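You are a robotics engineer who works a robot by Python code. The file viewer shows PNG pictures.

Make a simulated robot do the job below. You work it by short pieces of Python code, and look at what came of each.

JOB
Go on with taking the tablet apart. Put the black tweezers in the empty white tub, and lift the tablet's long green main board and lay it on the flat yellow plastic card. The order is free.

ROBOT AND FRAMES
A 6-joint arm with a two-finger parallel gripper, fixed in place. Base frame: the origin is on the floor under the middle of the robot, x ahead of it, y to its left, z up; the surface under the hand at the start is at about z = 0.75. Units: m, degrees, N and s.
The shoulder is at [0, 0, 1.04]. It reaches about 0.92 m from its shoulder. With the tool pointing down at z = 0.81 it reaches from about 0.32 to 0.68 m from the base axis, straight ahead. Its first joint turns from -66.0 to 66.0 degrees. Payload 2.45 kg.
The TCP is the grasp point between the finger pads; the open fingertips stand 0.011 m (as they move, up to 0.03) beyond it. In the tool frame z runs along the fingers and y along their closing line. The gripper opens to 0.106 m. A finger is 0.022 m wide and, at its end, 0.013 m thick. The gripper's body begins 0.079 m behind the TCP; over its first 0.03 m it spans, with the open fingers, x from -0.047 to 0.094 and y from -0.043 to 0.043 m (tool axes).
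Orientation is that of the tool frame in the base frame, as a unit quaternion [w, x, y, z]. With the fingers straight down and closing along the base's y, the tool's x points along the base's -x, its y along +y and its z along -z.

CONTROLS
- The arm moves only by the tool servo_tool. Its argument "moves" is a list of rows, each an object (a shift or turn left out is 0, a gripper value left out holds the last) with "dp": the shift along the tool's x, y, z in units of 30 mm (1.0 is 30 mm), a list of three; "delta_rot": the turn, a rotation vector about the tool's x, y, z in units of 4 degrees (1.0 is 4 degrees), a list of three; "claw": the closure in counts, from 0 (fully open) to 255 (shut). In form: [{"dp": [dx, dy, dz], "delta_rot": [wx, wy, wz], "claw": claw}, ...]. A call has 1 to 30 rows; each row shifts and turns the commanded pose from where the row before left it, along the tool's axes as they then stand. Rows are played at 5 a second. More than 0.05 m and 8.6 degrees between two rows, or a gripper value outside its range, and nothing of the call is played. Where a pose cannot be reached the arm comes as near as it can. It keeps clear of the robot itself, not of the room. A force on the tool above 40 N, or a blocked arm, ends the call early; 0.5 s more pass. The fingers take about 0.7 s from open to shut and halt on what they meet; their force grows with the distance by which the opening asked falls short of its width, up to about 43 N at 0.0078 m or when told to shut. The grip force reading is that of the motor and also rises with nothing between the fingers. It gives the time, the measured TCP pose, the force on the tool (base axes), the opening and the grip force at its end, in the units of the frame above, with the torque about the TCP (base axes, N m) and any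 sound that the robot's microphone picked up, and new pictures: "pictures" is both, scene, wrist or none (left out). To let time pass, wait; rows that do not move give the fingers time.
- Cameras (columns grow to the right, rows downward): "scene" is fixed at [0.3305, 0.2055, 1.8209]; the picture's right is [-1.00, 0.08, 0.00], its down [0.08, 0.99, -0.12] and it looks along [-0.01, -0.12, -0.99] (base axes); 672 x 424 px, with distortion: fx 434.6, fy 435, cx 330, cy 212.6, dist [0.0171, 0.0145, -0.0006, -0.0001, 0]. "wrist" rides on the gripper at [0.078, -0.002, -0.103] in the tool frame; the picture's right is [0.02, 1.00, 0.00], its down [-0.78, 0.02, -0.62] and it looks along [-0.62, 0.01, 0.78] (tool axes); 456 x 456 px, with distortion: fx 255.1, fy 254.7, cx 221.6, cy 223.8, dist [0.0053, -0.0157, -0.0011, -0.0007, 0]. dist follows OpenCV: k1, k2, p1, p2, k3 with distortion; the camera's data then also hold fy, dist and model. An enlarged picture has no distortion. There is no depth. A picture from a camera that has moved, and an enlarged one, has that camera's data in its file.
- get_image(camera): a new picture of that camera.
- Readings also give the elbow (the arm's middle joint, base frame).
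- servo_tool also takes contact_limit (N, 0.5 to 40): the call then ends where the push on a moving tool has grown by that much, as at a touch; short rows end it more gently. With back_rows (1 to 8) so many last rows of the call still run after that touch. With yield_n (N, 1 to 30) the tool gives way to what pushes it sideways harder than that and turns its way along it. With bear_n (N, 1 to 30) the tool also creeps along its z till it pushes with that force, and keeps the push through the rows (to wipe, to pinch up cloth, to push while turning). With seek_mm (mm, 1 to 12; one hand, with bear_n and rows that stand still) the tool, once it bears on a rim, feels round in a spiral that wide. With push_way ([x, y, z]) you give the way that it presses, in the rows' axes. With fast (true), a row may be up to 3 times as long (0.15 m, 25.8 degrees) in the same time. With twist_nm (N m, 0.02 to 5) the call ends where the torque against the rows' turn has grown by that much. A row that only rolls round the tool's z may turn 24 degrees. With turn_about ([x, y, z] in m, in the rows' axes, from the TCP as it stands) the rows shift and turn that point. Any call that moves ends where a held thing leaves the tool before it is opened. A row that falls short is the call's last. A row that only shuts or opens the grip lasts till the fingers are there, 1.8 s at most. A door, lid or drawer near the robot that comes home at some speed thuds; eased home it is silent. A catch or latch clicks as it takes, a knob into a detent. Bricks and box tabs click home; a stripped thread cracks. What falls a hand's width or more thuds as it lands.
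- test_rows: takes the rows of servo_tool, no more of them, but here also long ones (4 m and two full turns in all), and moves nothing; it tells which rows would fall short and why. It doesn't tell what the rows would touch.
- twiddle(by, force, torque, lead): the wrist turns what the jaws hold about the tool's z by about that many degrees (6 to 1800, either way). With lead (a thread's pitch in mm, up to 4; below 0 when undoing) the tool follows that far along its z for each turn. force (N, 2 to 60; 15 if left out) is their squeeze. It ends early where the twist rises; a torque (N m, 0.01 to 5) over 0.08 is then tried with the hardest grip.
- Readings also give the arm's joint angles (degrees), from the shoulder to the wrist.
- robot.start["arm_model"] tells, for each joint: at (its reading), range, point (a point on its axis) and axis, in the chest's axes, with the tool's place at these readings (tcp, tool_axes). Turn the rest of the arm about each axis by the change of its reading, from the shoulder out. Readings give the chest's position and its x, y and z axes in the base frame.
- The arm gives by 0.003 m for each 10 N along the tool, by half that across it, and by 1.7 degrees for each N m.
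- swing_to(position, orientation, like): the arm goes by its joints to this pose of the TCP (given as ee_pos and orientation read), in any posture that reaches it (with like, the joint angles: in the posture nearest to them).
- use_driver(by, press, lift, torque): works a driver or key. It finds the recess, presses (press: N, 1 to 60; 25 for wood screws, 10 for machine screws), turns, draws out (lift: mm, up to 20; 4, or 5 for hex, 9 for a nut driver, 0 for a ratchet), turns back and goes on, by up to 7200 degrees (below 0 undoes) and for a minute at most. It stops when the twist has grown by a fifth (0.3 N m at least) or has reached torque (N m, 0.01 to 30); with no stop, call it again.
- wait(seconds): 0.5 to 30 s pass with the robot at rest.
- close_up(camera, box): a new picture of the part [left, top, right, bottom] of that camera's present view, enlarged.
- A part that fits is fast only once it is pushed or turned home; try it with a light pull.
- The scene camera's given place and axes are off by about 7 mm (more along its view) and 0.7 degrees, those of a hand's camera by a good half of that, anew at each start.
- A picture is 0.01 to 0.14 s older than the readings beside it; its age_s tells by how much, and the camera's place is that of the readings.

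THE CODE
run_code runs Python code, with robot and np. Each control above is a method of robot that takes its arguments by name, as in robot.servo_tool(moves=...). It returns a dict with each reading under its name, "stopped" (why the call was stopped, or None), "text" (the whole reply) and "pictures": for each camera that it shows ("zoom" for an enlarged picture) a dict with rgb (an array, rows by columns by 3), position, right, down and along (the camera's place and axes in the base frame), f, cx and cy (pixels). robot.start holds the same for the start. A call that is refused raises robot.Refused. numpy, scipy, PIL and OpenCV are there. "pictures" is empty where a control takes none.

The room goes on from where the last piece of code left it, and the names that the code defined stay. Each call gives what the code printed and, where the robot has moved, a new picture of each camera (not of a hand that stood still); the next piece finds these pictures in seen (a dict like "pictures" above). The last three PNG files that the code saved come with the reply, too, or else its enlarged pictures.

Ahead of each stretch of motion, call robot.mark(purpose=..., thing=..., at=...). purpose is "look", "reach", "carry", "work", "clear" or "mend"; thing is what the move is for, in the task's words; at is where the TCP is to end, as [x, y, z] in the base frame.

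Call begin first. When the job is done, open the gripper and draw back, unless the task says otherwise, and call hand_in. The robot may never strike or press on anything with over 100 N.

Request:
begin()

```text
The code runs in /workdir/runs/start0.
time: 0.0
ee_pos: [0.2733, 0.231, 1.0808]
orientation: [0.0, 0.0, 1.0, 0.0]
wrist_force: [-0.5, -0.6, -0.8]
ft_torque: [0.04, -0.03, 0.02]
finger_gap: 0.1061
gripper_force: 0.0
joint angles: [-40.1, -5.0, 0.0, 98.8, 0.0, 89.9, 40.1]
elbow: [-0.023, -0.0162, 1.3495]
chest position: [0.0004, -0.0001, 1.0395]
chest axes: [[1.0, 0.0, 0.0], [0.0, 1.0, 0.0], [0.0, 0.0, 1.0]]
at 0 s; pictures: scene, wrist
```

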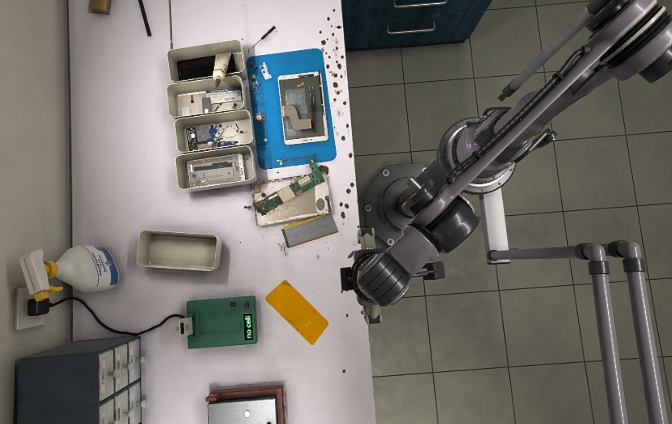

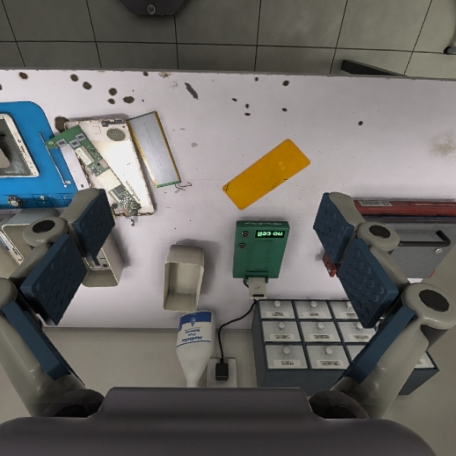

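```python
print(robot.start.keys())
print(robot.start['arm_model'])
for k,v in robot.start['pictures'].items():
    print(k,{a:b for a,b in v.items() if a!='rgb'})
from PIL import Image
def save(p,name):
    Image.fromarray(np.asarray(p['rgb']).astype('uint8')).save(name)
z1=robot.close_up(camera='scene',box=[235,145,355,255])['pictures']['zoom']
save(z1,'z1.png')
z2=robot.close_up(camera='scene',box=[225,10,345,120])['pictures']['zoom']
save(z2,'z2.png')
z3=robot.close_up(camera='scene',box=[120,0,360,220])['pictures']['zoom']
save(z3,'z3.png')
print({a:b for a,b in z1.items() if a!='rgb'}, z1['rgb'].shape)
```

```text
dict_keys(['stopped', 'text', 'time', 'ee_pos', 'orientation', 'wrist_force', 'ft_torque', 'finger_gap', 'gripper_force', 'joint angles', 'elbow', 'chest position', 'chest axes', 'pictures', 'arm_model'])
{'at': [-40.1, -5.05, 0.0, 98.8, 0.01, 89.94, 40.08], 'range': [[-64.0, 64.0], [-52.0, 84.0], [0.0, 0.0], [28.0, 167.0], [-164.0, 164.0], [-115.0, 115.0], [-172.0, 172.0]], 'point': [[0.0, 0.0, -0.115], [0.0, 0.0, 0.0], [-0.0063, -0.0053, 0.0932], [-0.021, -0.0177, 0.3108], [0.1967, 0.1656, 0.2667], [0.2732, 0.2301, 0.2667], [0.2733, 0.2301, 0.2027]], 'axis': [[0.0, 0.0, -1.0], [0.0, 0.0, 0.0], [0.0, 0.0, 0.0], [0.0, 0.0, 0.0], [0.7649, 0.6441, 0.0], [-0.6441, 0.7649, 0.0002], [0.0007, 0.0009, -1.0]], 'slides': [False, False, False, False, False, False, False], 'tcp': [0.2734, 0.2303, 0.0407], 'tool_axes': [[-1.0, -0.0003, -0.0007], [-0.0003, 1.0, 0.0009], [0.0007, 0.0009, -1.0]]}
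scene {'position': array([0.3305, 0.2055, 1.8209]), 'right': array([-0.9967,  0.0808,  0.    ]), 'down': array([ 0.0801,  0.9889, -0.125 ]), 'along': array([-0.0101, -0.1246, -0.9922]), 'f': 434.6, 'cx': 330.0, 'cy': 212.6, 'fy': 435.0, 'dist': array([ 0.0171,  0.0145, -0.0006, -0.0001,  0.    ]), 'model': 'radial', 'age_s': 0.101}
wrist {'position': array([0.1951, 0.2288, 1.1842]), 'right': array([-2.110e-02,  9.998e-01, -3.000e-04]), 'down': array([0.7829, 0.0167, 0.622 ]), 'along': array([ 0.6218,  0.0129, -0.7831]), 'f': 255.1, 'cx': 221.6, 'cy': 223.8, 'fy': 254.7, 'dist': array([ 0.0053, -0.0157, -0.0011, -0.0007,  0.    ]), 'model': 'radial', 'age_s': 0.105}
{'position': array([0.3305, 0.2055, 1.8209]), 'right': array([-0.9967,  0.0808,  0.    ]), 'down': array([ 0.0801,  0.9889, -0.125 ]), 'along': array([-0.0101, -0.1246, -0.9922]), 'f': 1670.5, 'cx': 470.3, 'cy': 259.3, 'age_s': 0.101} (422, 672, 3)
at 0 s; pictures: z1.png, z2.png, z3.png
```

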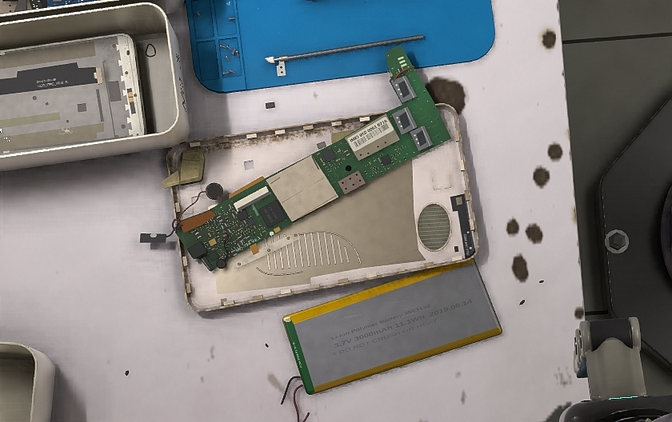

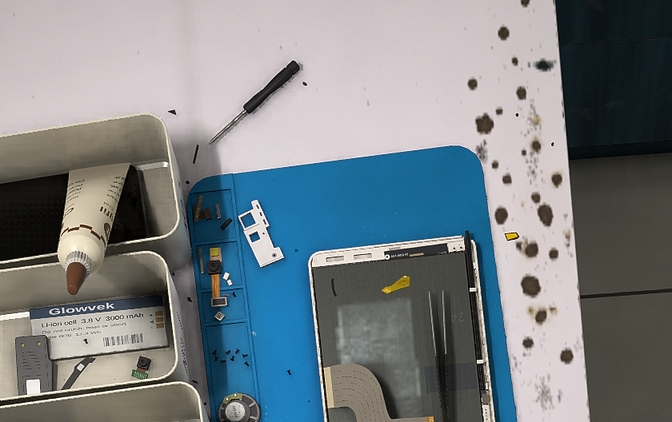

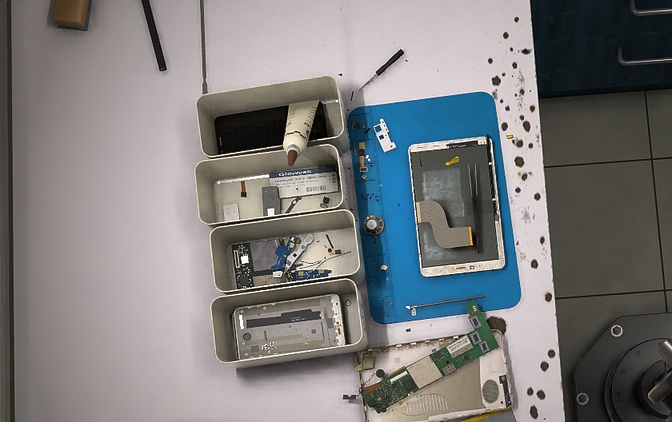

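```python
z4=robot.close_up(camera='scene',box=[265,68,345,148])['pictures']['zoom']
save(z4,'z4.png')
z5=robot.close_up(camera='scene',box=[245,155,335,225])['pictures']['zoom']
save(z5,'z5.png')
z6=robot.close_up(camera='scene',box=[120,215,350,355])['pictures']['zoom']
save(z6,'z6.png')
for z in (z4,z5,z6): print({a:b for a,b in z.items() if a!='rgb'}, z['rgb'].shape)
```

```text
{'position': array([0.3305, 0.2055, 1.8209]), 'right': array([-0.9967,  0.0808,  0.    ]), 'down': array([ 0.0801,  0.9889, -0.125 ]), 'along': array([-0.0101, -0.1246, -0.9922]), 'f': 2305.4, 'cx': 468.3, 'cy': 764.5, 'age_s': 0.101} (422, 672, 3)
{'position': array([0.3305, 0.2055, 1.8209]), 'right': array([-0.9967,  0.0808,  0.    ]), 'down': array([ 0.0801,  0.9889, -0.125 ]), 'along': array([-0.0101, -0.1246, -0.9922]), 'f': 2625.6, 'cx': 577.4, 'cy': 347.5, 'age_s': 0.101} (422, 672, 3)
{'position': array([0.3305, 0.2055, 1.8209]), 'right': array([-0.9967,  0.0808,  0.    ]), 'down': array([ 0.0801,  0.9889, -0.125 ]), 'along': array([-0.0101, -0.1246, -0.9922]), 'f': 1275.3, 'cx': 613.3, 'cy': -1.0, 'age_s': 0.101} (422, 672, 3)
at 0 s; pictures: z4.png, z5.png, z6.png
```

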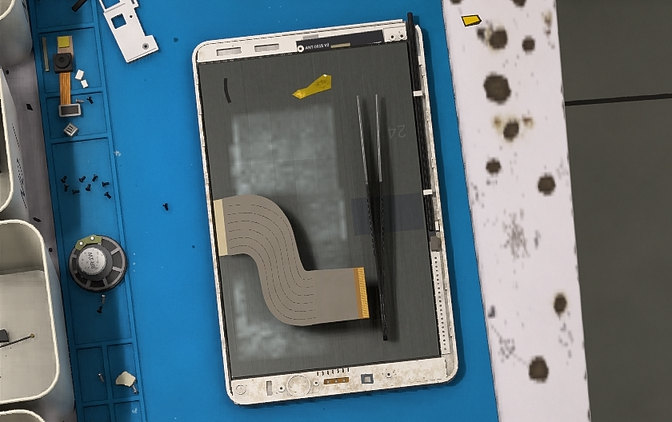

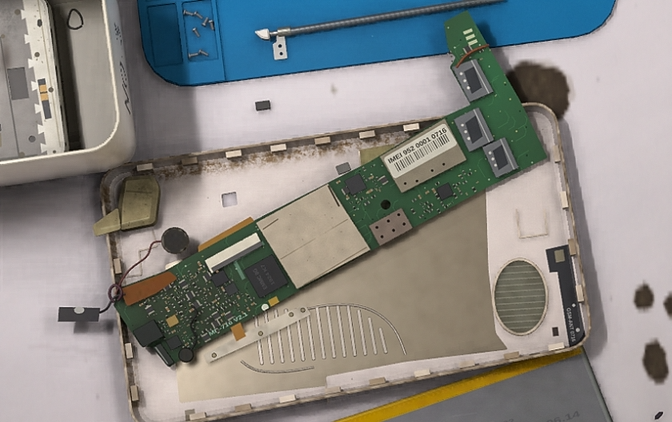

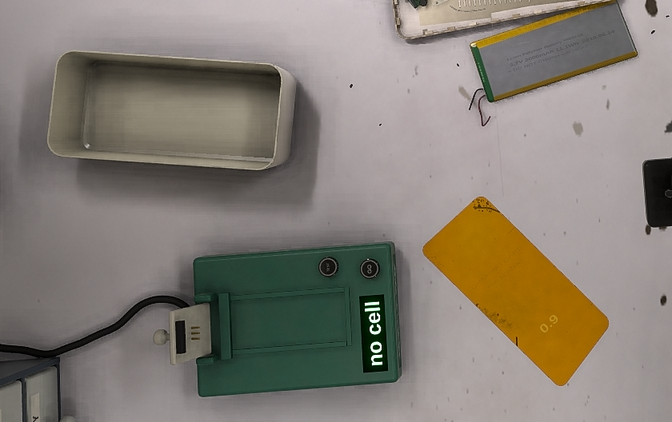

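```python
import cv2
from scipy.spatial.transform import Rotation as Rot
def ray(p,u,v):
    if 'dist' in p and p['dist'] is not None:
        K=np.array([[p['f'],0,p['cx']],[0,p.get('fy',p['f']),p['cy']],[0,0,1]])
        x,y=cv2.undistortPoints(np.array([[[u,v]]],float),K,np.array(p['dist'],float))[0,0]
    else:
        x=(u-p['cx'])/p['f']; y=(v-p['cy'])/p.get('fy',p['f'])
    d=np.array(p['right'])*x+np.array(p['down'])*y+np.array(p['along'])
    return np.array(p['position'],float),d/np.linalg.norm(d)
def onz(p,u,v,z):
    o,d=ray(p,u,v); return o+d*(z-o[2])/d[2]
def tri(*obs):
    A=np.zeros((3,3));b=np.zeros(3);R=[]
    for p,u,v in obs:
        o,d=ray(p,u,v);M=np.eye(3)-np.outer(d,d);A+=M;b+=M@o;R.append((o,M))
    X=np.linalg.solve(A,b)
    return X,[float(np.linalg.norm(M@(X-o))) for o,M in R]
def proj(p,X):
    d=np.array(X)-np.array(p['position'])
    x=d@np.array(p['right']);y=d@np.array(p['down']);z=d@np.array(p['along'])
    x/=z;y/=z
    if 'dist' in p and p['dist'] is not None:
        k1,k2,p1,p2,k3=p['dist'];r2=x*x+y*y;c=1+k1*r2+k2*r2**2+k3*r2**3
        x,y=x*c+2*p1*x*y+p2*(r2+2*x*x),y*c+p1*(r2+2*y*y)+2*p2*x*y
    return np.array([p['cx']+p['f']*x,p['cy']+p.get('fy',p['f'])*y])
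np.set_printoptions(precision=4,suppress=True)
w1=robot.close_up(camera='wrist',box=[35,100,195,230])['pictures']['zoom'];save(w1,'w1.png')
w2=robot.close_up(camera='wrist',box=[205,120,325,240])['pictures']['zoom'];save(w2,'w2.png')
w3=robot.close_up(camera='wrist',box=[135,220,245,330])['pictures']['zoom'];save(w3,'w3.png')
print(w1['rgb'].shape)
```

```text
(456, 456, 3)
at 0 s; pictures: w1.png, w2.png, w3.png
```

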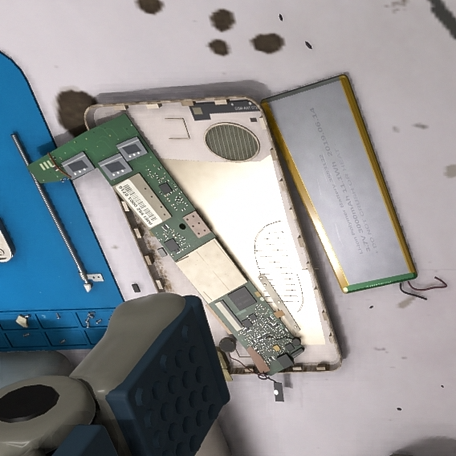

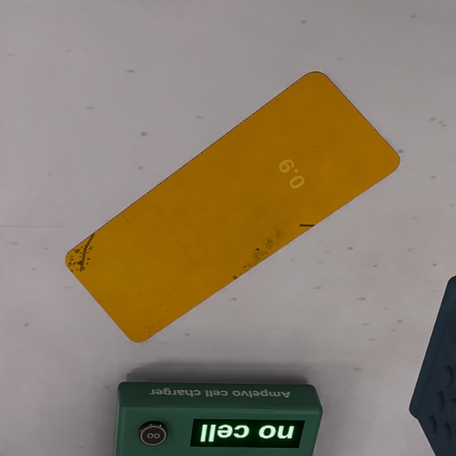

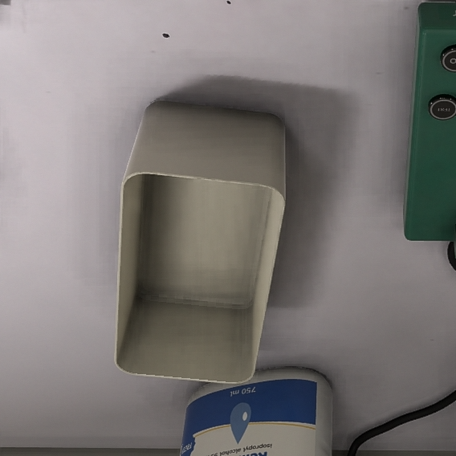

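```python
print('card')
pairs=[((478,195),(63,258)),((421,251),(137,345)),((562,388),(403,163)),((611,323),(318,68))]
for a,b in pairs:
    print(tri((z6,*a),(w2,*b)), onz(z6,*a,.75), onz(w2,*b,.75))
print('0.9',tri((z6,548,324),(w2,291,174)))
print('board')
pairs={'hole':((385,204),(182,226)),'shieldA':((257,221),(211,302)),'shieldB':((331,184),(174,259)),'shieldC':((369,249),(215,238)),'shieldD':((295,288),(251,281)),'corner':((546,158),(125,112)),'tip':((465,12),(27,167)),'vib':((175,240),(228,343)),'ant':((79,314),(279,391)),'speaker':((521,296),(232,142))}
for k,(a,b) in pairs.items():
    print(k,tri((z5,*a),(w1,*b)), onz(z5,*a,.76), onz(w1,*b,.76))
print('specks',tri((z6,351,86),(w3,166,35)),tri((z6,380,124),(w3,229,2)))
print('tub')
for a,b in [((277,68),(125,177)),((272,165),(282,191)),((51,152),(250,378)),((60,55),(119,368))]:
    print(tri((z6,*a),(w3,*b)))
print('tweezers')
for a in [(358,95),(377,95),(386,340),(367,184),(381,184)]:
    print(onz(z4,*a,.76))
```

```text
card
(array([0.4437, 0.2296, 0.7611]), [0.004358225534111055, 0.0043582255341110985]) [0.4448 0.2254 0.75  ] [0.4503 0.2341 0.75  ]
(array([0.4917, 0.2701, 0.7682]), [0.003893242413771178, 0.0038932424137712446]) [0.4948 0.2672 0.75  ] [0.5044 0.2759 0.75  ]
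(array([0.3845, 0.3846, 0.774 ]), [0.002852071790281509, 0.0028520717902815887]) [0.3871 0.3861 0.75  ] [0.3943 0.3965 0.75  ]
(array([0.3416, 0.3375, 0.7747]), [0.0030346148527784426, 0.0030346148527784105]) [0.3431 0.3378 0.75  ] [0.3493 0.3471 0.75  ]
0.9 (array([0.3924, 0.3351, 0.7705]), [0.003262626170865771, 0.0032626261708658105])
board
hole (array([0.3959, 0.0111, 0.7643]), [0.004378065754280825, 0.004378065754280798]) [0.3935 0.0068 0.76  ] [0.4004 0.0127 0.76  ]
shieldA (array([0.4483, 0.0159, 0.7679]), [0.005563734333696055, 0.005563734333696007]) [0.4463 0.0096 0.76  ] [0.4558 0.0169 0.76  ]
shieldB (array([0.4169, 0.0019, 0.7684]), [0.00430623377992019, 0.004306233779920138]) [ 0.415  -0.0033  0.76  ] [0.4237 0.001  0.76  ]
shieldC (array([0.4036, 0.0295, 0.7645]), [0.004580795644239968, 0.004580795644239938]) [0.4014 0.0249 0.76  ] [0.4082 0.0314 0.76  ]
shieldD (array([0.435 , 0.0438, 0.7627]), [0.005444485035782601, 0.0054444850357826206]) [0.4327 0.0385 0.76  ] [0.439  0.0475 0.76  ]
corner (array([ 0.329 , -0.0049,  0.7569]), [0.0038451199011367075, 0.00384511990113672]) [ 0.3262 -0.007   0.76  ] [ 0.3306 -0.0003  0.76  ]
tip (array([ 0.3576, -0.0658,  0.7693]), [0.004021951259743194, 0.004021951259743306]) [ 0.3548 -0.071   0.76  ] [ 0.3641 -0.0694  0.76  ]
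vib (array([0.4813, 0.0204, 0.7687]), [0.0046387321579613346, 0.004638732157961196]) [0.4803 0.0148 0.76  ] [0.4893 0.0204 0.76  ]
ant (array([0.521 , 0.0483, 0.7715]), [0.004827450257544498, 0.004827450257544483]) [0.5212 0.0421 0.76  ] [0.5318 0.048  0.76  ]
speaker (array([0.3436, 0.0531, 0.7608]), [0.004586928181912211, 0.004586928181912173]) [0.3409 0.0493 0.76  ] [0.3465 0.0567 0.76  ]
specks (array([0.5433, 0.1321, 0.7634]), [0.004623268525387279, 0.0046232685253872535]) (array([0.5208, 0.1656, 0.7639]), [0.004857483171667449, 0.004857483171667403])
tub
(array([0.5888, 0.1165, 0.8206]), [0.003651097079296076, 0.003651097079296074])
(array([0.5952, 0.1934, 0.8229]), [0.005274213041138349, 0.005274213041138332])
(array([0.7678, 0.1695, 0.8187]), [0.005400048549697142, 0.0054000485496971656])
(array([0.7592, 0.0925, 0.8184]), [0.003877071108142327, 0.0038770711081422076])
tweezers
[ 0.3464 -0.2558  0.76  ]
[ 0.3373 -0.2551  0.76  ]
[ 0.3422 -0.1334  0.76  ]
[ 0.3454 -0.211   0.76  ]
[ 0.3388 -0.2104  0.76  ]
at 0 s; pictures: none, as the robot has not moved
```

```python
from scipy.spatial.transform import Slerp
from scipy.interpolate import CubicSpline
def q2R(q): return Rot.from_quat([q[1],q[2],q[3],q[0]])
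R0=q2R([0,0,1,0])
def Ryaw(psi,lean=0):
    # lean>0: fingers point outward along heading psi
    return Rot.from_euler('z',psi,degrees=True)*Rot.from_euler('y',-lean,degrees=True)*R0
def rows_from(poses,p0,r0,claws=None):
    rows=[];p=np.array(p0,float);r=r0
    for i,(pp,rr) in enumerate(poses):
        dp=r.inv().apply(np.array(pp)-p)/0.03
        dr=np.degrees((r.inv()*rr).as_rotvec())/4
        row={'dp':[float(x) for x in dp],'delta_rot':[float(x) for x in dr]}
        if claws is not None and claws[i] is not None: row['claw']=int(round(claws[i]))
        rows.append(row);p=np.array(pp,float);r=rr
    return rows
def ease(n,a=0.25):
    t=np.linspace(0,1,2001)
    v=np.minimum(1,np.minimum(t/a,(1-t)/a));v=np.sin(v*np.pi/2)**1.0
    s=np.cumsum(v);s=(s-s[0])/(s[-1]-s[0])
    return np.interp(np.arange(1,n+1)/n,t,s)
def path(p0,r0,pts,r1,n,claw=None,rot_span=(0,1),claw_span=(0,1)):
    P=np.array([p0]+list(pts),float)
    d=np.r_[0,np.cumsum(np.linalg.norm(np.diff(P,axis=0),axis=1))]
    if d[-1]<1e-6: f=lambda s:P[-1]
    elif len(P)==2: f=lambda s:P[0]+(P[1]-P[0])*s
    else:
        from scipy.interpolate import PchipInterpolator
        f=PchipInterpolator(d/d[-1],P)
    sl=Slerp([0,1],Rot.concatenate([r0,r1]))
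    S=ease(n);poses=[];claws=[]
    for s in S:
        k=float(np.clip((s-rot_span[0])/(rot_span[1]-rot_span[0]),0,1))
        poses.append((np.array(f(s)),sl(k)))
        if claw is None: claws.append(None)
        else:
            k=float(np.clip((s-claw_span[0])/(claw_span[1]-claw_span[0]),0,1))
            claws.append(claw[0]+(claw[1]-claw[0])*k)
    rows=rows_from(poses,p0,r0,claws)
    print('rows',n,'max step',max(np.linalg.norm(r['dp'])*.03 for r in rows),'max turn',max(np.linalg.norm(r['delta_rot'])*4 for r in rows))
    return rows
cur_p=np.array(robot.start['ee_pos']);cur_r=q2R(robot.start['orientation'])
print(Ryaw(-90).as_matrix(), Ryaw(0,15).as_matrix())
A=[0.335,0.09,0.975];B=[0.345,-0.175,0.86]
r1=path(cur_p,cur_r,[A],Ryaw(-32),7)
r2=path(A,Ryaw(-32),[[0.35,-0.04,0.91],B],Ryaw(-90),11)
print(robot.test_rows(moves=r1+r2)['text'])
for x,l in [(0.66,0),(0.675,0),(0.675,10),(0.68,15)]:
    rr=rows_from([(np.array([x,0.14,0.9]),Ryaw(-8,l)),(np.array([x,0.14,0.785]),Ryaw(-8,l))],cur_p,cur_r)
    print(x,l,robot.test_rows(moves=rr)['text'])
```

```text
[[-0.  1.  0.]
 [ 1.  0.  0.]
 [ 0.  0. -1.]] [[-0.9659  0.      0.2588]
 [ 0.      1.      0.    ]
 [-0.2588  0.     -0.9659]]
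rows 7 max step 0.032604839291975336 max turn 5.586428944750349
rows 11 max step 0.03224798860618897 max turn 6.443437930592739
every row is in reach
0.66 0 every row is in reach
0.675 0 every row is in reach
0.675 10 every row is in reach
0.68 15 every row is in reach
at 0 s; pictures: scene, wrist
```

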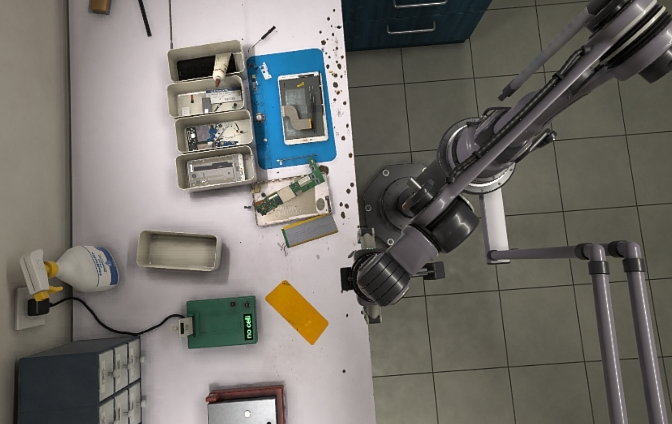

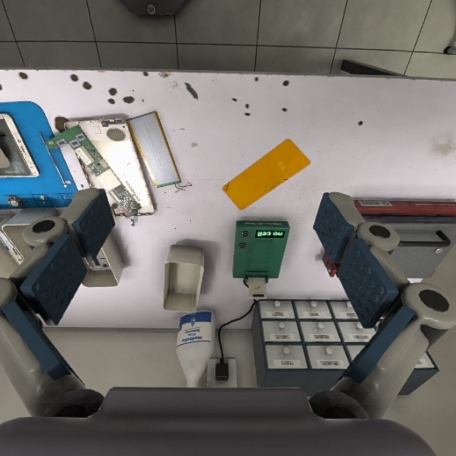

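```python
views=[]  # wrist views for calibration
def grab(tag,r,boxes):
    out=[]
    for b in boxes:
        z=robot.close_up(camera='wrist',box=b)['pictures']['zoom']
        z['tcp']=np.array(r['ee_pos']);z['q']=np.array(r['orientation']);z['tag']=tag;z['box']=b
        views.append(z);out.append(z)
    return out
def tiles(n=3,ov=10):
    s=456/n
    return [[int(max(0,i*s-ov)),int(max(0,j*s-ov)),int(min(456,(i+1)*s+ov)),int(min(456,(j+1)*s+ov))] for j in range(n) for i in range(n)]
t0=grab('s0',robot.start,tiles())
sc_tiles=[robot.close_up(camera='scene',box=b)['pictures']['zoom'] for b in ([220,20,380,120],[220,90,380,190],[220,160,380,260],[220,250,380,350],[110,200,270,300],[140,100,300,200])]
robot.mark(purpose='reach',thing='black tweezers',at=[0.342,-0.19,0.78])
r=robot.servo_tool(moves=r1,pictures='both')
print(r['text'])
cur_p=np.array(A);cur_r=Ryaw(-32)
t1=grab('s1',r,tiles())
full1=r['pictures']['wrist']
c=proj(full1,[0.42,0.02,0.76]);print(c)
b1=grab('s1',r,[[int(c[0]-90),int(c[1]-90),int(c[0]+90),int(c[1]+90)]])[0];save(b1,'b1.png')
```

```text
time: 1.9
ee_pos: [0.3349, 0.0874, 0.9752]
orientation: [-0.002, 0.274, 0.962, 0.003]
wrist_force: [-0.2, 0.4, 0.0]
ft_torque: [-0.02, 0.0, 0.0]
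finger_gap: 0.1061
gripper_force: 0.2
joint angles: [-14.5, 0.2, 0.0, 121.5, 0.4, 90.0, 46.5]
elbow: [-0.0008, -0.0004, 1.3512]
joints allow a turn about the tool's z of: [120.0, -210.0]
chest position: [0.0004, -0.0001, 1.0395]
chest axes: [[1.0, 0.0, 0.0], [0.0, 1.0, 0.0], [0.0, 0.0, 1.0]]
[211.186  188.7314]
at 2 s; pictures: scene, wrist, b1.png
```

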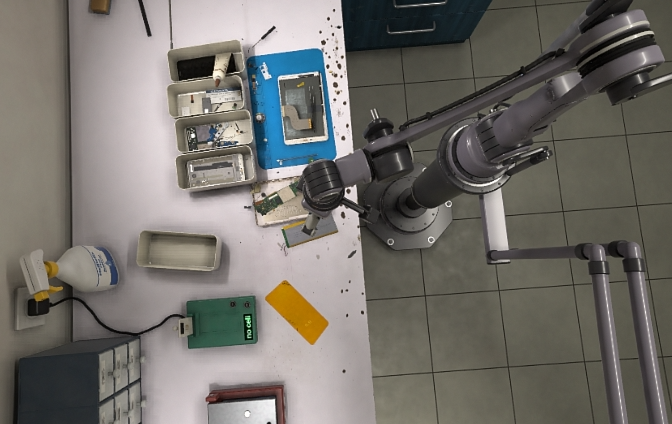

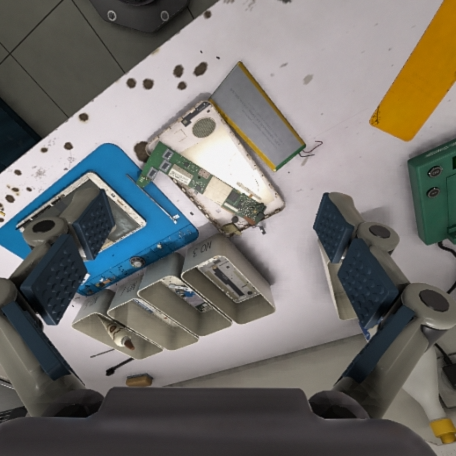

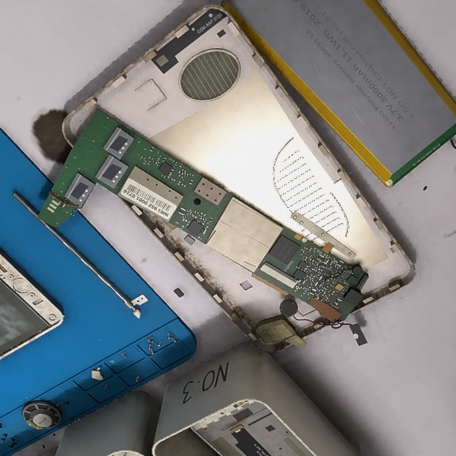

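```python
def campose_tcp(z):
    return z['position']
print(t1[0]['position'],t1[-1]['position'],full1['position'],seen['wrist']['position'])
B=[0.345,-0.18,0.85]
r2=path(cur_p,cur_r,[[0.35,-0.04,0.915],B],Ryaw(-90),11,claw=(0,175),claw_span=(0.1,0.9))
r=robot.servo_tool(moves=r2,pictures='both')
print(r['text'])
cur_p=np.array(B);cur_r=Ryaw(-90)
full2=r['pictures']['wrist']
```

```text
[0.2672 0.1264 1.0769] [0.2672 0.1264 1.0769] [0.2672 0.1264 1.0769] [0.2672 0.1264 1.0769]
rows 11 max step 0.03314611813685719 max turn 6.443437930592739
time: 4.8
ee_pos: [0.3457, -0.1814, 0.8487]
orientation: [0.0, 0.707, 0.707, 0.0]
wrist_force: [-0.2, -0.2, 0.5]
ft_torque: [-0.01, 0.0, -0.02]
finger_gap: 0.0327
gripper_force: 0.1
joint angles: [27.5, 26.1, 0.0, 147.9, 0.0, 90.0, 62.5]
elbow: [0.1244, -0.0654, 1.324]
joints allow a turn about the tool's z of: [110.0, -230.0]
chest position: [0.0004, -0.0001, 1.0395]
chest axes: [[1.0, 0.0, 0.0], [0.0, 1.0, 0.0], [0.0, 0.0, 1.0]]
at 5 s; pictures: scene, wrist
```

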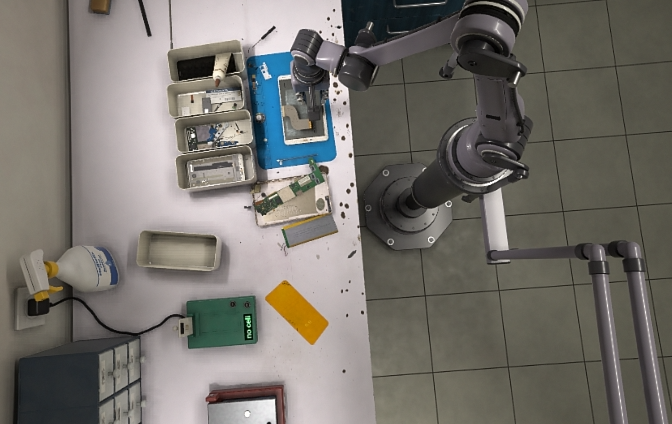

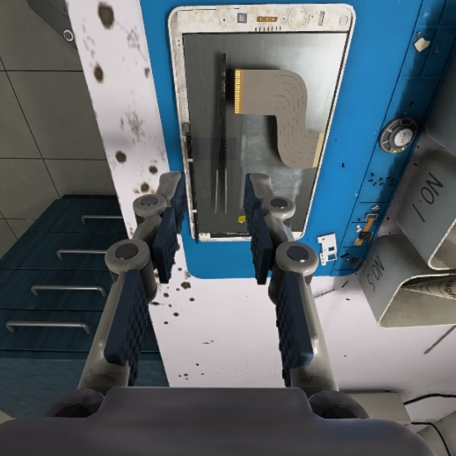

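```python
t2=grab('s2',r,tiles())
tw=grab('s2',r,[[135,40,315,220],[180,40,280,140],[165,130,285,250]])
for i,z in enumerate(tw): 
    Image.fromarray(np.asarray(z['rgb']).astype('uint8')).resize((912,912),Image.LANCZOS).save(f'tw{i}.png')
    print({a:b for a,b in z.items() if a!='rgb'})
```

```text
{'position': array([ 0.3435, -0.1036,  0.9521]), 'right': array([ 0.9998,  0.0212, -0.0001]), 'down': array([ 0.0166, -0.7826,  0.6223]), 'along': array([ 0.0132, -0.6221, -0.7828]), 'f': 644.3, 'cx': 218.8, 'cy': 465.5, 'age_s': 0.091, 'tcp': array([ 0.3457, -0.1814,  0.8487]), 'q': array([0.   , 0.707, 0.707, 0.   ]), 'tag': 's2', 'box': [135, 40, 315, 220]}
{'position': array([ 0.3435, -0.1036,  0.9521]), 'right': array([ 0.9998,  0.0212, -0.0001]), 'down': array([ 0.0166, -0.7826,  0.6223]), 'along': array([ 0.0132, -0.6221, -0.7828]), 'f': 1160.4, 'cx': 189.1, 'cy': 837.1, 'age_s': 0.091, 'tcp': array([ 0.3457, -0.1814,  0.8487]), 'q': array([0.   , 0.707, 0.707, 0.   ]), 'tag': 's2', 'box': [180, 40, 280, 140]}
{'position': array([ 0.3435, -0.1036,  0.9521]), 'right': array([ 0.9998,  0.0212, -0.0001]), 'down': array([ 0.0166, -0.7826,  0.6223]), 'along': array([ 0.0132, -0.6221, -0.7828]), 'f': 968.4, 'cx': 214.9, 'cy': 356.1, 'age_s': 0.091, 'tcp': array([ 0.3457, -0.1814,  0.8487]), 'q': array([0.   , 0.707, 0.707, 0.   ]), 'tag': 's2', 'box': [165, 130, 285, 250]}
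at 5 s; pictures: tw0.png, tw1.png, tw2.png
```

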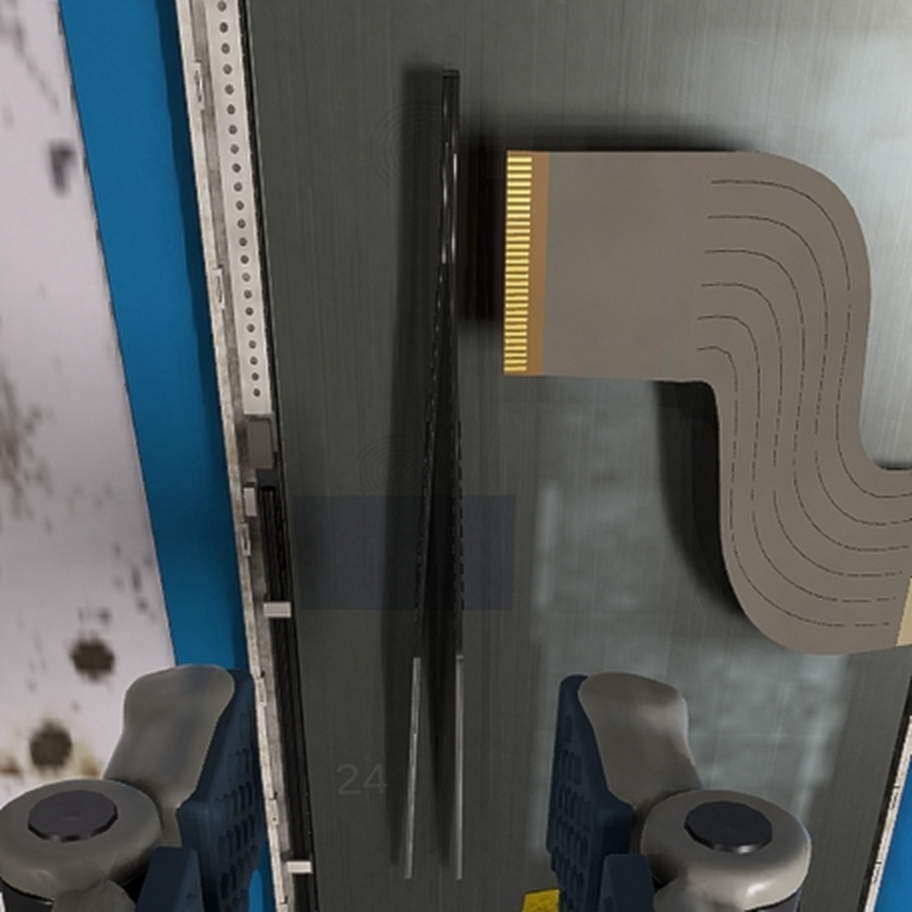

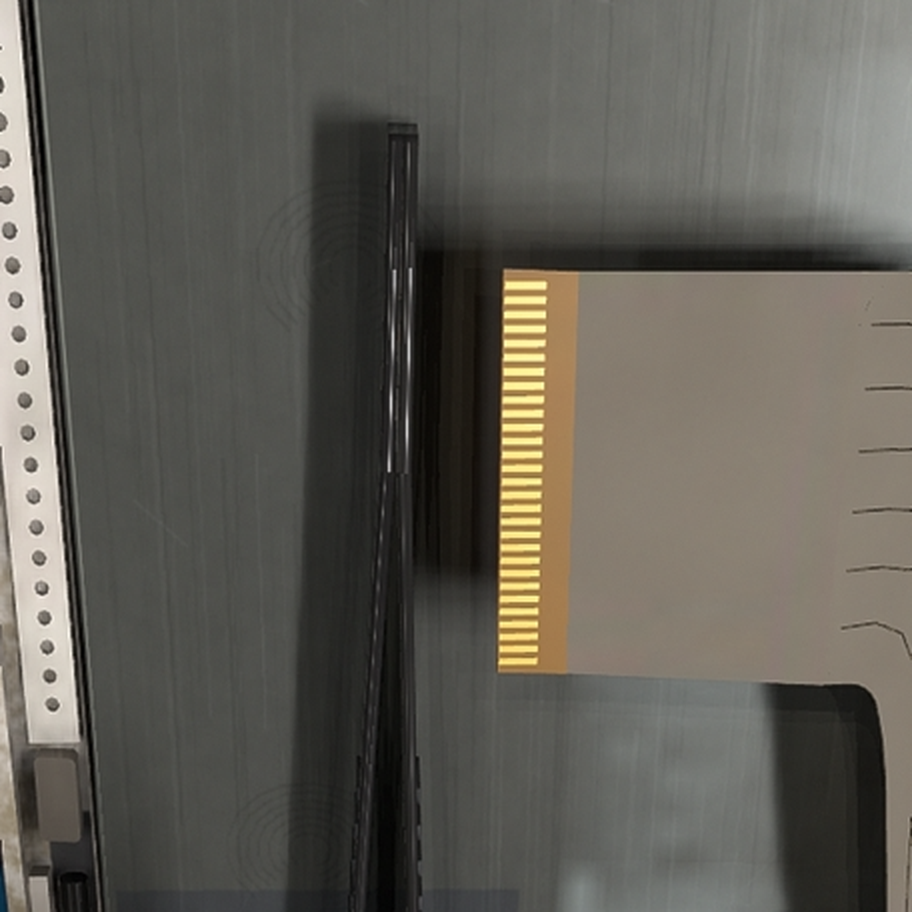

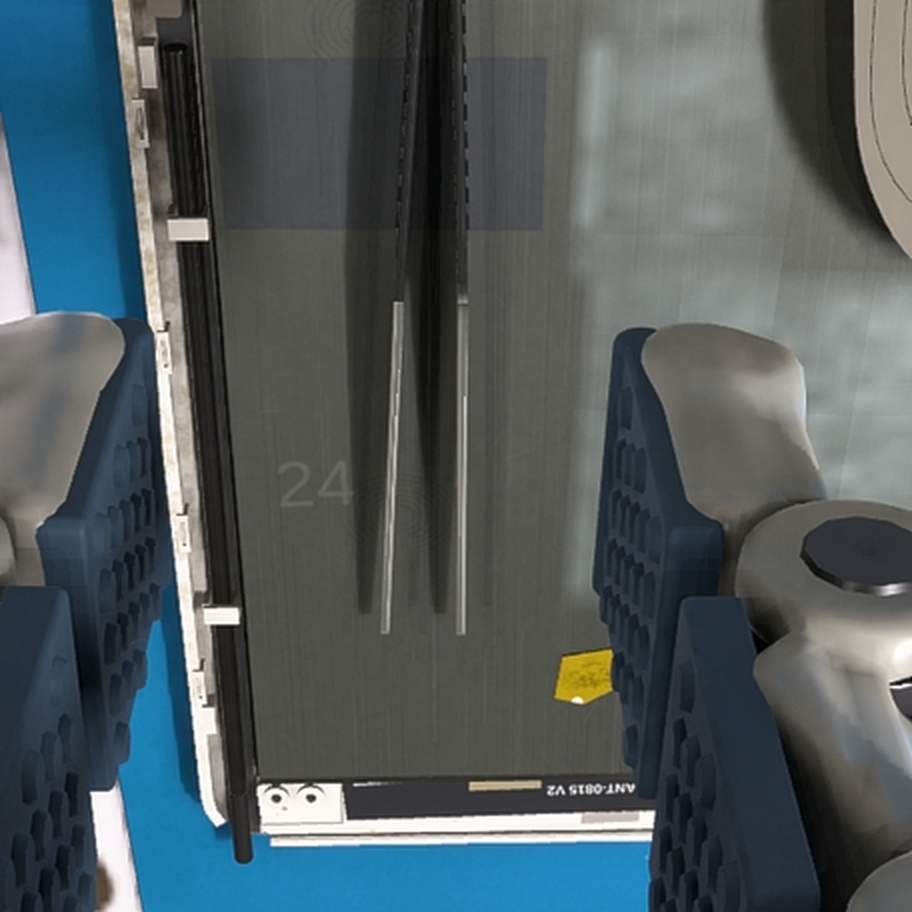

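```python
X0,X1,Y0,Y1,RES=0.24,0.80,-0.36,0.42,0.0005
gx=np.arange(X0,X1,RES);gy=np.arange(Y0,Y1,RES)
GX,GY=np.meshgrid(gx,gy)
def ortho(tl,z=0.755,GX=GX,GY=GY):
    out=np.zeros(GX.shape+(3,),np.uint8);best=np.zeros(GX.shape)
    for p in tl:
        D=np.stack([GX,GY,np.full(GX.shape,z)],-1)-p['position']
        zz=D@p['along'];u=p['cx']+p['f']*(D@p['right'])/zz;v=p['cy']+p['f']*(D@p['down'])/zz
        h,w=p['rgb'].shape[:2]
        m=np.minimum(np.minimum(u,w-1-u),np.minimum(v,h-1-v))*(zz>0.02)
        im=cv2.remap(np.asarray(p['rgb']).astype('uint8'),u.astype('float32'),v.astype('float32'),cv2.INTER_CUBIC)
        k=m>best
        out[k]=im[k];best[k]=m[k]
    return out,best>0
sets={'sc':sc_tiles,'s0':t0,'s1':t1,'s2':t2}
O={k:ortho(v) for k,v in sets.items()}
im=np.concatenate([O[k][0] for k in O],1)
Image.fromarray(im).resize((im.shape[1]//3,im.shape[0]//3)).save('o.png')
```

```text
at 5 s; pictures: o.png
```

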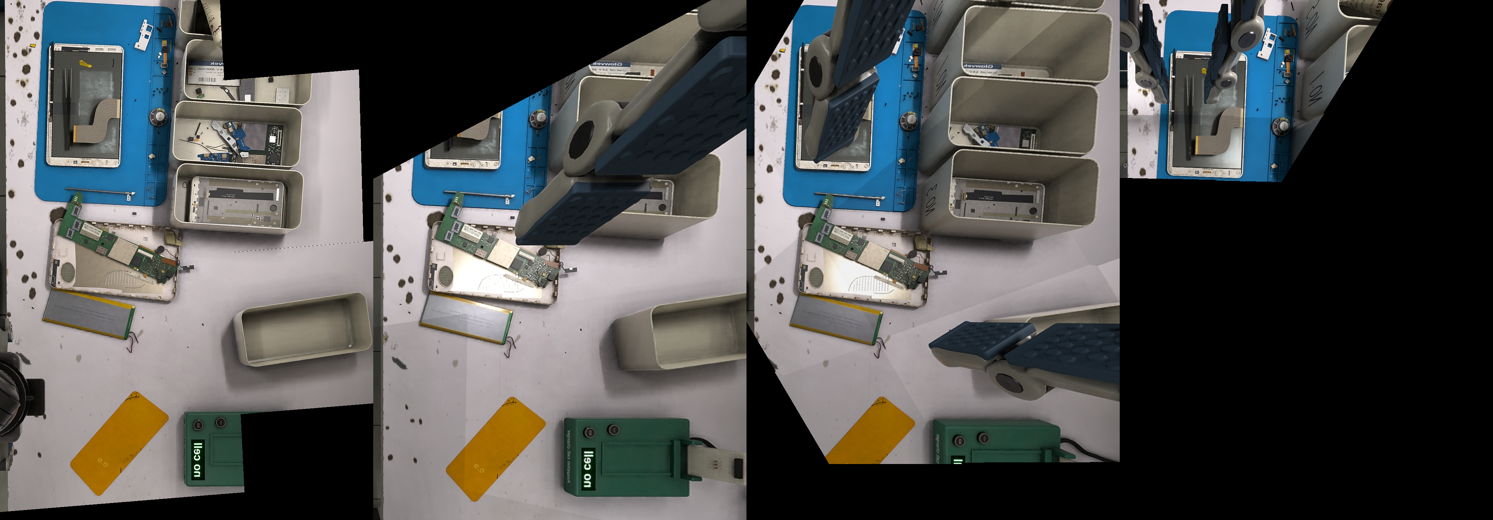

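```python
from scipy.optimize import least_squares
def gray(im): return cv2.GaussianBlur(cv2.cvtColor(im,cv2.COLOR_RGB2GRAY).astype('float32'),(0,0),0.8)
def match(Oa,Ob,h=12,S=40,thr=0.85,N=900):
    a,ma=Oa;b,mb=Ob;ga=gray(a);gb=gray(b)
    m=cv2.erode((ma&mb).astype('uint8'),np.ones((2*h+9,2*h+9),'uint8'))
    pts=cv2.goodFeaturesToTrack(ga,N,0.01,10,mask=m,blockSize=9)
    out=[]
    if pts is None: return out
    for x,y in pts[:,0].astype(int):
        if y-h-S<0 or x-h-S<0 or y+h+S+1>ga.shape[0] or x+h+S+1>ga.shape[1]: continue
        T=ga[y-h:y+h+1,x-h:x+h+1];W=gb[y-h-S:y+h+S+1,x-h-S:x+h+S+1]
        c=cv2.matchTemplate(W,T,cv2.TM_CCOEFF_NORMED)
        j,i=np.unravel_index(c.argmax(),c.shape)
        if c[j,i]<thr or not(0<j<2*S and 0<i<2*S): continue
        c2=c.copy();c2[max(0,j-4):j+5,max(0,i-4):i+5]=-1
        if c2.max()>c[j,i]-0.06: continue
        di=0.5*(c[j,i-1]-c[j,i+1])/(c[j,i-1]-2*c[j,i]+c[j,i+1]);dj=0.5*(c[j-1,i]-c[j+1,i])/(c[j-1,i]-2*c[j,i]+c[j+1,i])
        out.append(((x,y),(x+i-S+di,y+j-S+dj)))
    return out
def camR(p): 
    M=np.array([p['right'],p['down'],p['along']]).T
    return Rot.from_matrix(M)
cams={k:(np.array(v[0]['position']),camR(v[0])) for k,v in sets.items()}
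def o2ray(k,xy,z=0.755):
    P=np.array([X0+xy[0]*RES,Y0+xy[1]*RES,z]);d=cams[k][1].inv().apply(P-cams[k][0]);return d/np.linalg.norm(d)
def build_tracks(keys):
    tracks=[]
    for ia,a in enumerate(keys):
        d={}
        for b in keys:
            if b==a: continue
            M=match(O[a],O[b])
            for pa,pb in M: d.setdefault(pa,{a:o2ray(a,pa)})[b]=o2ray(b,pb)
        print(a,len(d),sum(len(t)>2 for t in d.values()))
        tracks+=list(d.values())
    return tracks
keys=['sc','s0','s1','s2']
tracks=build_tracks(keys)
def corr_cams(x,keys):
    out={}
    for i,k in enumerate(keys):
        o,Rr=cams[k]
        e=x[0:6] if k=='sc' else x[6:12]
        o2=o+Rr.apply(e[:3]);R2=Rr*Rot.from_rotvec(e[3:])
        if k!='sc':
            n=x[12+6*i:18+6*i];o2=o2+n[:3];R2=Rot.from_rotvec(n[3:])*R2
        out[k]=(o2,R2.as_matrix())
    return out
def pack(tracks,keys):
    D=np.zeros((len(tracks),len(keys),3));W=np.zeros((len(tracks),len(keys)))
    for i,t in enumerate(tracks):
        for j,k in enumerate(keys):
            if k in t: D[i,j]=t[k];W[i,j]=1
            else: D[i,j]=[0,0,1]
    return D,W
def solve_pts(x,D,W,keys):
    C=corr_cams(x,keys)
    Os=np.array([C[k][0] for k in keys]);Rs=np.array([C[k][1] for k in keys])
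    d=np.einsum('kab,nkb->nka',Rs,D)
    dist=(Os[:,2][None]-0.755)/np.abs(d[:,:,2]).clip(0.2)
    sig=np.array([0.0004 if k=='sc' else 0.0008 for k in keys])[None]*dist
    w=W/sig
    M=np.eye(3)[None,None]-d[...,:,None]*d[...,None,:]
    A=(M*(w**2)[...,None,None]).sum(1);b=np.einsum('nkab,kb,nk->na',M,Os,w**2)
    X=np.linalg.solve(A+1e-6*np.eye(3),b[...,None])[...,0]
    res=np.einsum('nkab,nkb->nka',M,X[:,None]-Os[None])*w[...,None]
    return X,res
def BA(tracks,keys,extra=None,x0=None):
    D,W=pack(tracks,keys)
    sg=np.r_[[.004,.004,.006],[np.radians(.45)]*3,[.0025]*3,[np.radians(.27)]*3,np.tile(np.r_[[.0003]*3,[np.radians(.05)]*3],len(keys))]
    x=np.zeros(len(sg)) if x0 is None else x0.copy()
    wt=np.ones(len(D))
    for it in range(8):
        def f(y):
            xx=y*sg
            X,res=solve_pts(xx,D,W,keys)
            e=[(res*wt[:,None,None]).ravel()*0.5,y]
            if extra: e.append(extra(xx,X,wt))
            return np.concatenate(e)
        if it==0:
            X,res=solve_pts(x,D,W,keys);e=np.linalg.norm(res.reshape(len(D),-1),axis=1);wt=1/np.sqrt(1+(e/20)**2)/3
        s=least_squares(f,x/sg,method='lm');x=s.x*sg
        X,res=solve_pts(x,D,W,keys);e=np.linalg.norm(res.reshape(len(D),-1),axis=1)
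        c=max(1.0,6/(it+1));wt=1/(1+(e/c)**2)
    cov=np.linalg.inv(s.jac.T@s.jac);sd=np.sqrt(np.diag(cov))*sg
    print('median res',np.median(e),'inl',(e<1.5).sum(),len(e))
    print('scene',x[:3]*1e3,np.degrees(x[3:6]),'sd',sd[:3]*1e3,np.degrees(sd[3:6]))
    print('wrist',x[6:9]*1e3,np.degrees(x[9:12]),'sd',sd[6:9]*1e3,np.degrees(sd[9:12]))
    print('pose',(x[12:]/sg[12:]).reshape(-1,6))
    return x,X,e,W
xc,XP,E,WW=BA(tracks,keys)
import matplotlib;matplotlib.use('Agg');import matplotlib.pyplot as plt
def show(XP,E,name='p.png',lo=0.745,hi=0.77):
    plt.figure(figsize=(9,11));plt.imshow(O['sc'][0],extent=[X0,X1,Y1,Y0]);k=E<1.5
    plt.scatter(XP[k,0],XP[k,1],c=XP[k,2],vmin=lo,vmax=hi,cmap='jet',s=12);plt.colorbar();plt.tight_layout();plt.savefig(name);plt.close()
show(XP,E)
```

```text
sc 304 160
s0 328 129
s1 420 209
s2 126 73
median res 0.30940721341047545 inl 1108 1178
scene [ 0.2135 -0.5406 -4.9383] [-0.6992 -0.2766 -0.3119] sd [2.9241 2.7448 3.1418] [0.1364 0.1495 0.2009]
wrist [3.8517 1.2105 1.6753] [0.1885 0.2033 0.1194] sd [1.0166 1.6057 1.9463] [0.0891 0.1356 0.164 ]
pose [[ 0.      0.      0.      0.      0.      0.    ]
 [-0.2356 -0.5676 -1.276  -0.7228  0.7545  1.275 ]
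 [ 0.5626  0.9105  1.9311  0.758  -0.7707 -1.1794]
 [-0.3226 -0.3383 -0.6779 -0.3624  0.1755 -0.0789]]
Traceback (most recent call last):
  File "code10", line 92, in <module>
    import matplotlib;matplotlib.use('Agg');import matplotlib.pyplot as plt
    ^^^^^^^^^^^^^^^^^
ModuleNotFoundError: No module named 'matplotlib'
at 5 s; pictures: none, as the robot has not moved
```

```python
def fix(p,k=None,x=None):
    x=xc if x is None else x
    q=dict(p);o=np.array(p['position']);Rr=camR(p)
    sc=abs(o[2]-1.8209)<1e-3
    e=x[0:6] if sc else x[6:12]
    o2=o+Rr.apply(e[:3]);R2=Rr*Rot.from_rotvec(e[3:])
    k=k or p.get('tag')
    if not sc and k in keys:
        i=keys.index(k);n=x[12+6*i:18+6*i];o2=o2+n[:3];R2=Rot.from_rotvec(n[3:])*R2
    M=R2.as_matrix();q.update(position=o2,right=M[:,0],down=M[:,1],along=M[:,2]);return q
def show(XP,E,box,name='p.png',k='sc',scale=3):
    x0,x1,y0,y1=box
    i0,i1,j0,j1=[int(v) for v in ((x0-X0)/RES,(x1-X0)/RES,(y0-Y0)/RES,(y1-Y0)/RES)]
    GXX,GYY=np.meshgrid(np.arange(x0,x1,RES/scale),np.arange(y0,y1,RES/scale))
    im=ortho([fix(p) for p in sets[k]],0.755,GXX,GYY)[0].copy()
    done=[]
    for P,e,w in sorted(zip(XP,E,WW.sum(1)),key=lambda t:(-t[2],t[1])):
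        if e>1.5: continue
        u,v=int((P[0]-x0)/RES*scale),int((P[1]-y0)/RES*scale)
        if any(abs(u-a)<40 and abs(v-b)<16 for a,b in done): continue
        done.append((u,v))
        cv2.circle(im,(u,v),2,(255,0,0),-1);cv2.putText(im,'%.1f'%((P[2]-0.75)*1e3),(u+3,v),0,0.45,(255,0,0) if w>2 else (255,0,255),1,cv2.LINE_AA)
    Image.fromarray(im).save(name)
show(XP,E,(0.26,0.50,-0.33,-0.08),'p1.png',scale=2)
show(XP,E,(0.28,0.55,-0.09,0.18),'p2.png',scale=2)
h=lambda u,v:((u+.5)/2-.5,(v+.5)/2-.5)
T0,T1,T2=[fix(z) for z in tw];Z4=fix(z4)
print('tipL',tri((T2,*h(385,633)),(Z4,377,95)))
print('tipR',tri((T2,*h(461,634)),(Z4,358,95)))
print('butt',tri((T1,*h(403,126)),(Z4,386,340)))
print('colourL',tri((T2,*h(398,302)),(Z4,381,183)))
print('colourR',tri((T2,*h(462,302)),(Z4,367,184)))
print('flex',tri((T1,*h(504,269)),(Z4,369,319)),tri((T1,*h(499,672)),(Z4,365,267)))
print('24',tri((T2,*h(315,485)),(Z4,397,131)))
print('clip',tri((T2,*h(189,229)),(Z4,427,192)),tri((T2,*h(222,615)),(Z4,418,93)))
def totool(z,P): return q2R(z['q']).inv().apply(np.array(P)-z['tcp'])
def ontoolplane(z,u,v,axis,val):
    o,d=ray(z,u,v);o=totool(z,o);d=q2R(z['q']).inv().apply(d);return o+d*(val-o[axis])/d[axis]
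for nm,(u,v),y in [('L near',(150,325),-.01635),('R near',(615,335),.01635),('L far',(172,580),-.01635),('R far',(594,588),.01635)]:
    print(nm,ontoolplane(T2,*h(u,v),1,y))
print('near x=.011',ontoolplane(T2,*h(135,320),0,.011),ontoolplane(T2,*h(635,328),0,.011))
```

```text
tipL (array([ 0.3453, -0.2392,  0.7673]), [0.00025139966052656343, 0.00025139966052656093])
tipR (array([ 0.3544, -0.2407,  0.7651]), [0.0001992590592263876, 0.0001992590592264097])
butt (array([ 0.3497, -0.1209,  0.76  ]), [0.00029361787285179364, 0.0002936178728517835])
colourL (array([ 0.3464, -0.1918,  0.7771]), [0.0002844811830099385, 0.00028448118300983613])
colourR (array([ 0.3528, -0.1918,  0.7771]), [0.00011424399399442251, 0.000114243993994289])
flex (array([ 0.3566, -0.1276,  0.7735]), [0.00014293657769843456, 0.00014293657769843502]) (array([ 0.3569, -0.151 ,  0.7796]), [0.0005469170353899586, 0.0005469170353899481])
24 (array([ 0.3371, -0.2237,  0.7597]), [0.00021778011598123202, 0.00021778011598119412])
clip (array([ 0.3248, -0.1914,  0.7621]), [7.201817486883232e-05, 7.20181748688543e-05]) (array([ 0.3257, -0.2414,  0.7609]), [0.00023754496788683387, 0.0002375449678867635])
L near [ 0.012  -0.0163  0.0218]
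R near [0.0129 0.0163 0.0199]
L far [-0.0108 -0.0163  0.0234]
R far [-0.0079  0.0163  0.0189]
near x=.011 [ 0.011  -0.0178  0.0246] [0.011  0.0183 0.0247]
at 5 s; pictures: p1.png, p2.png
```

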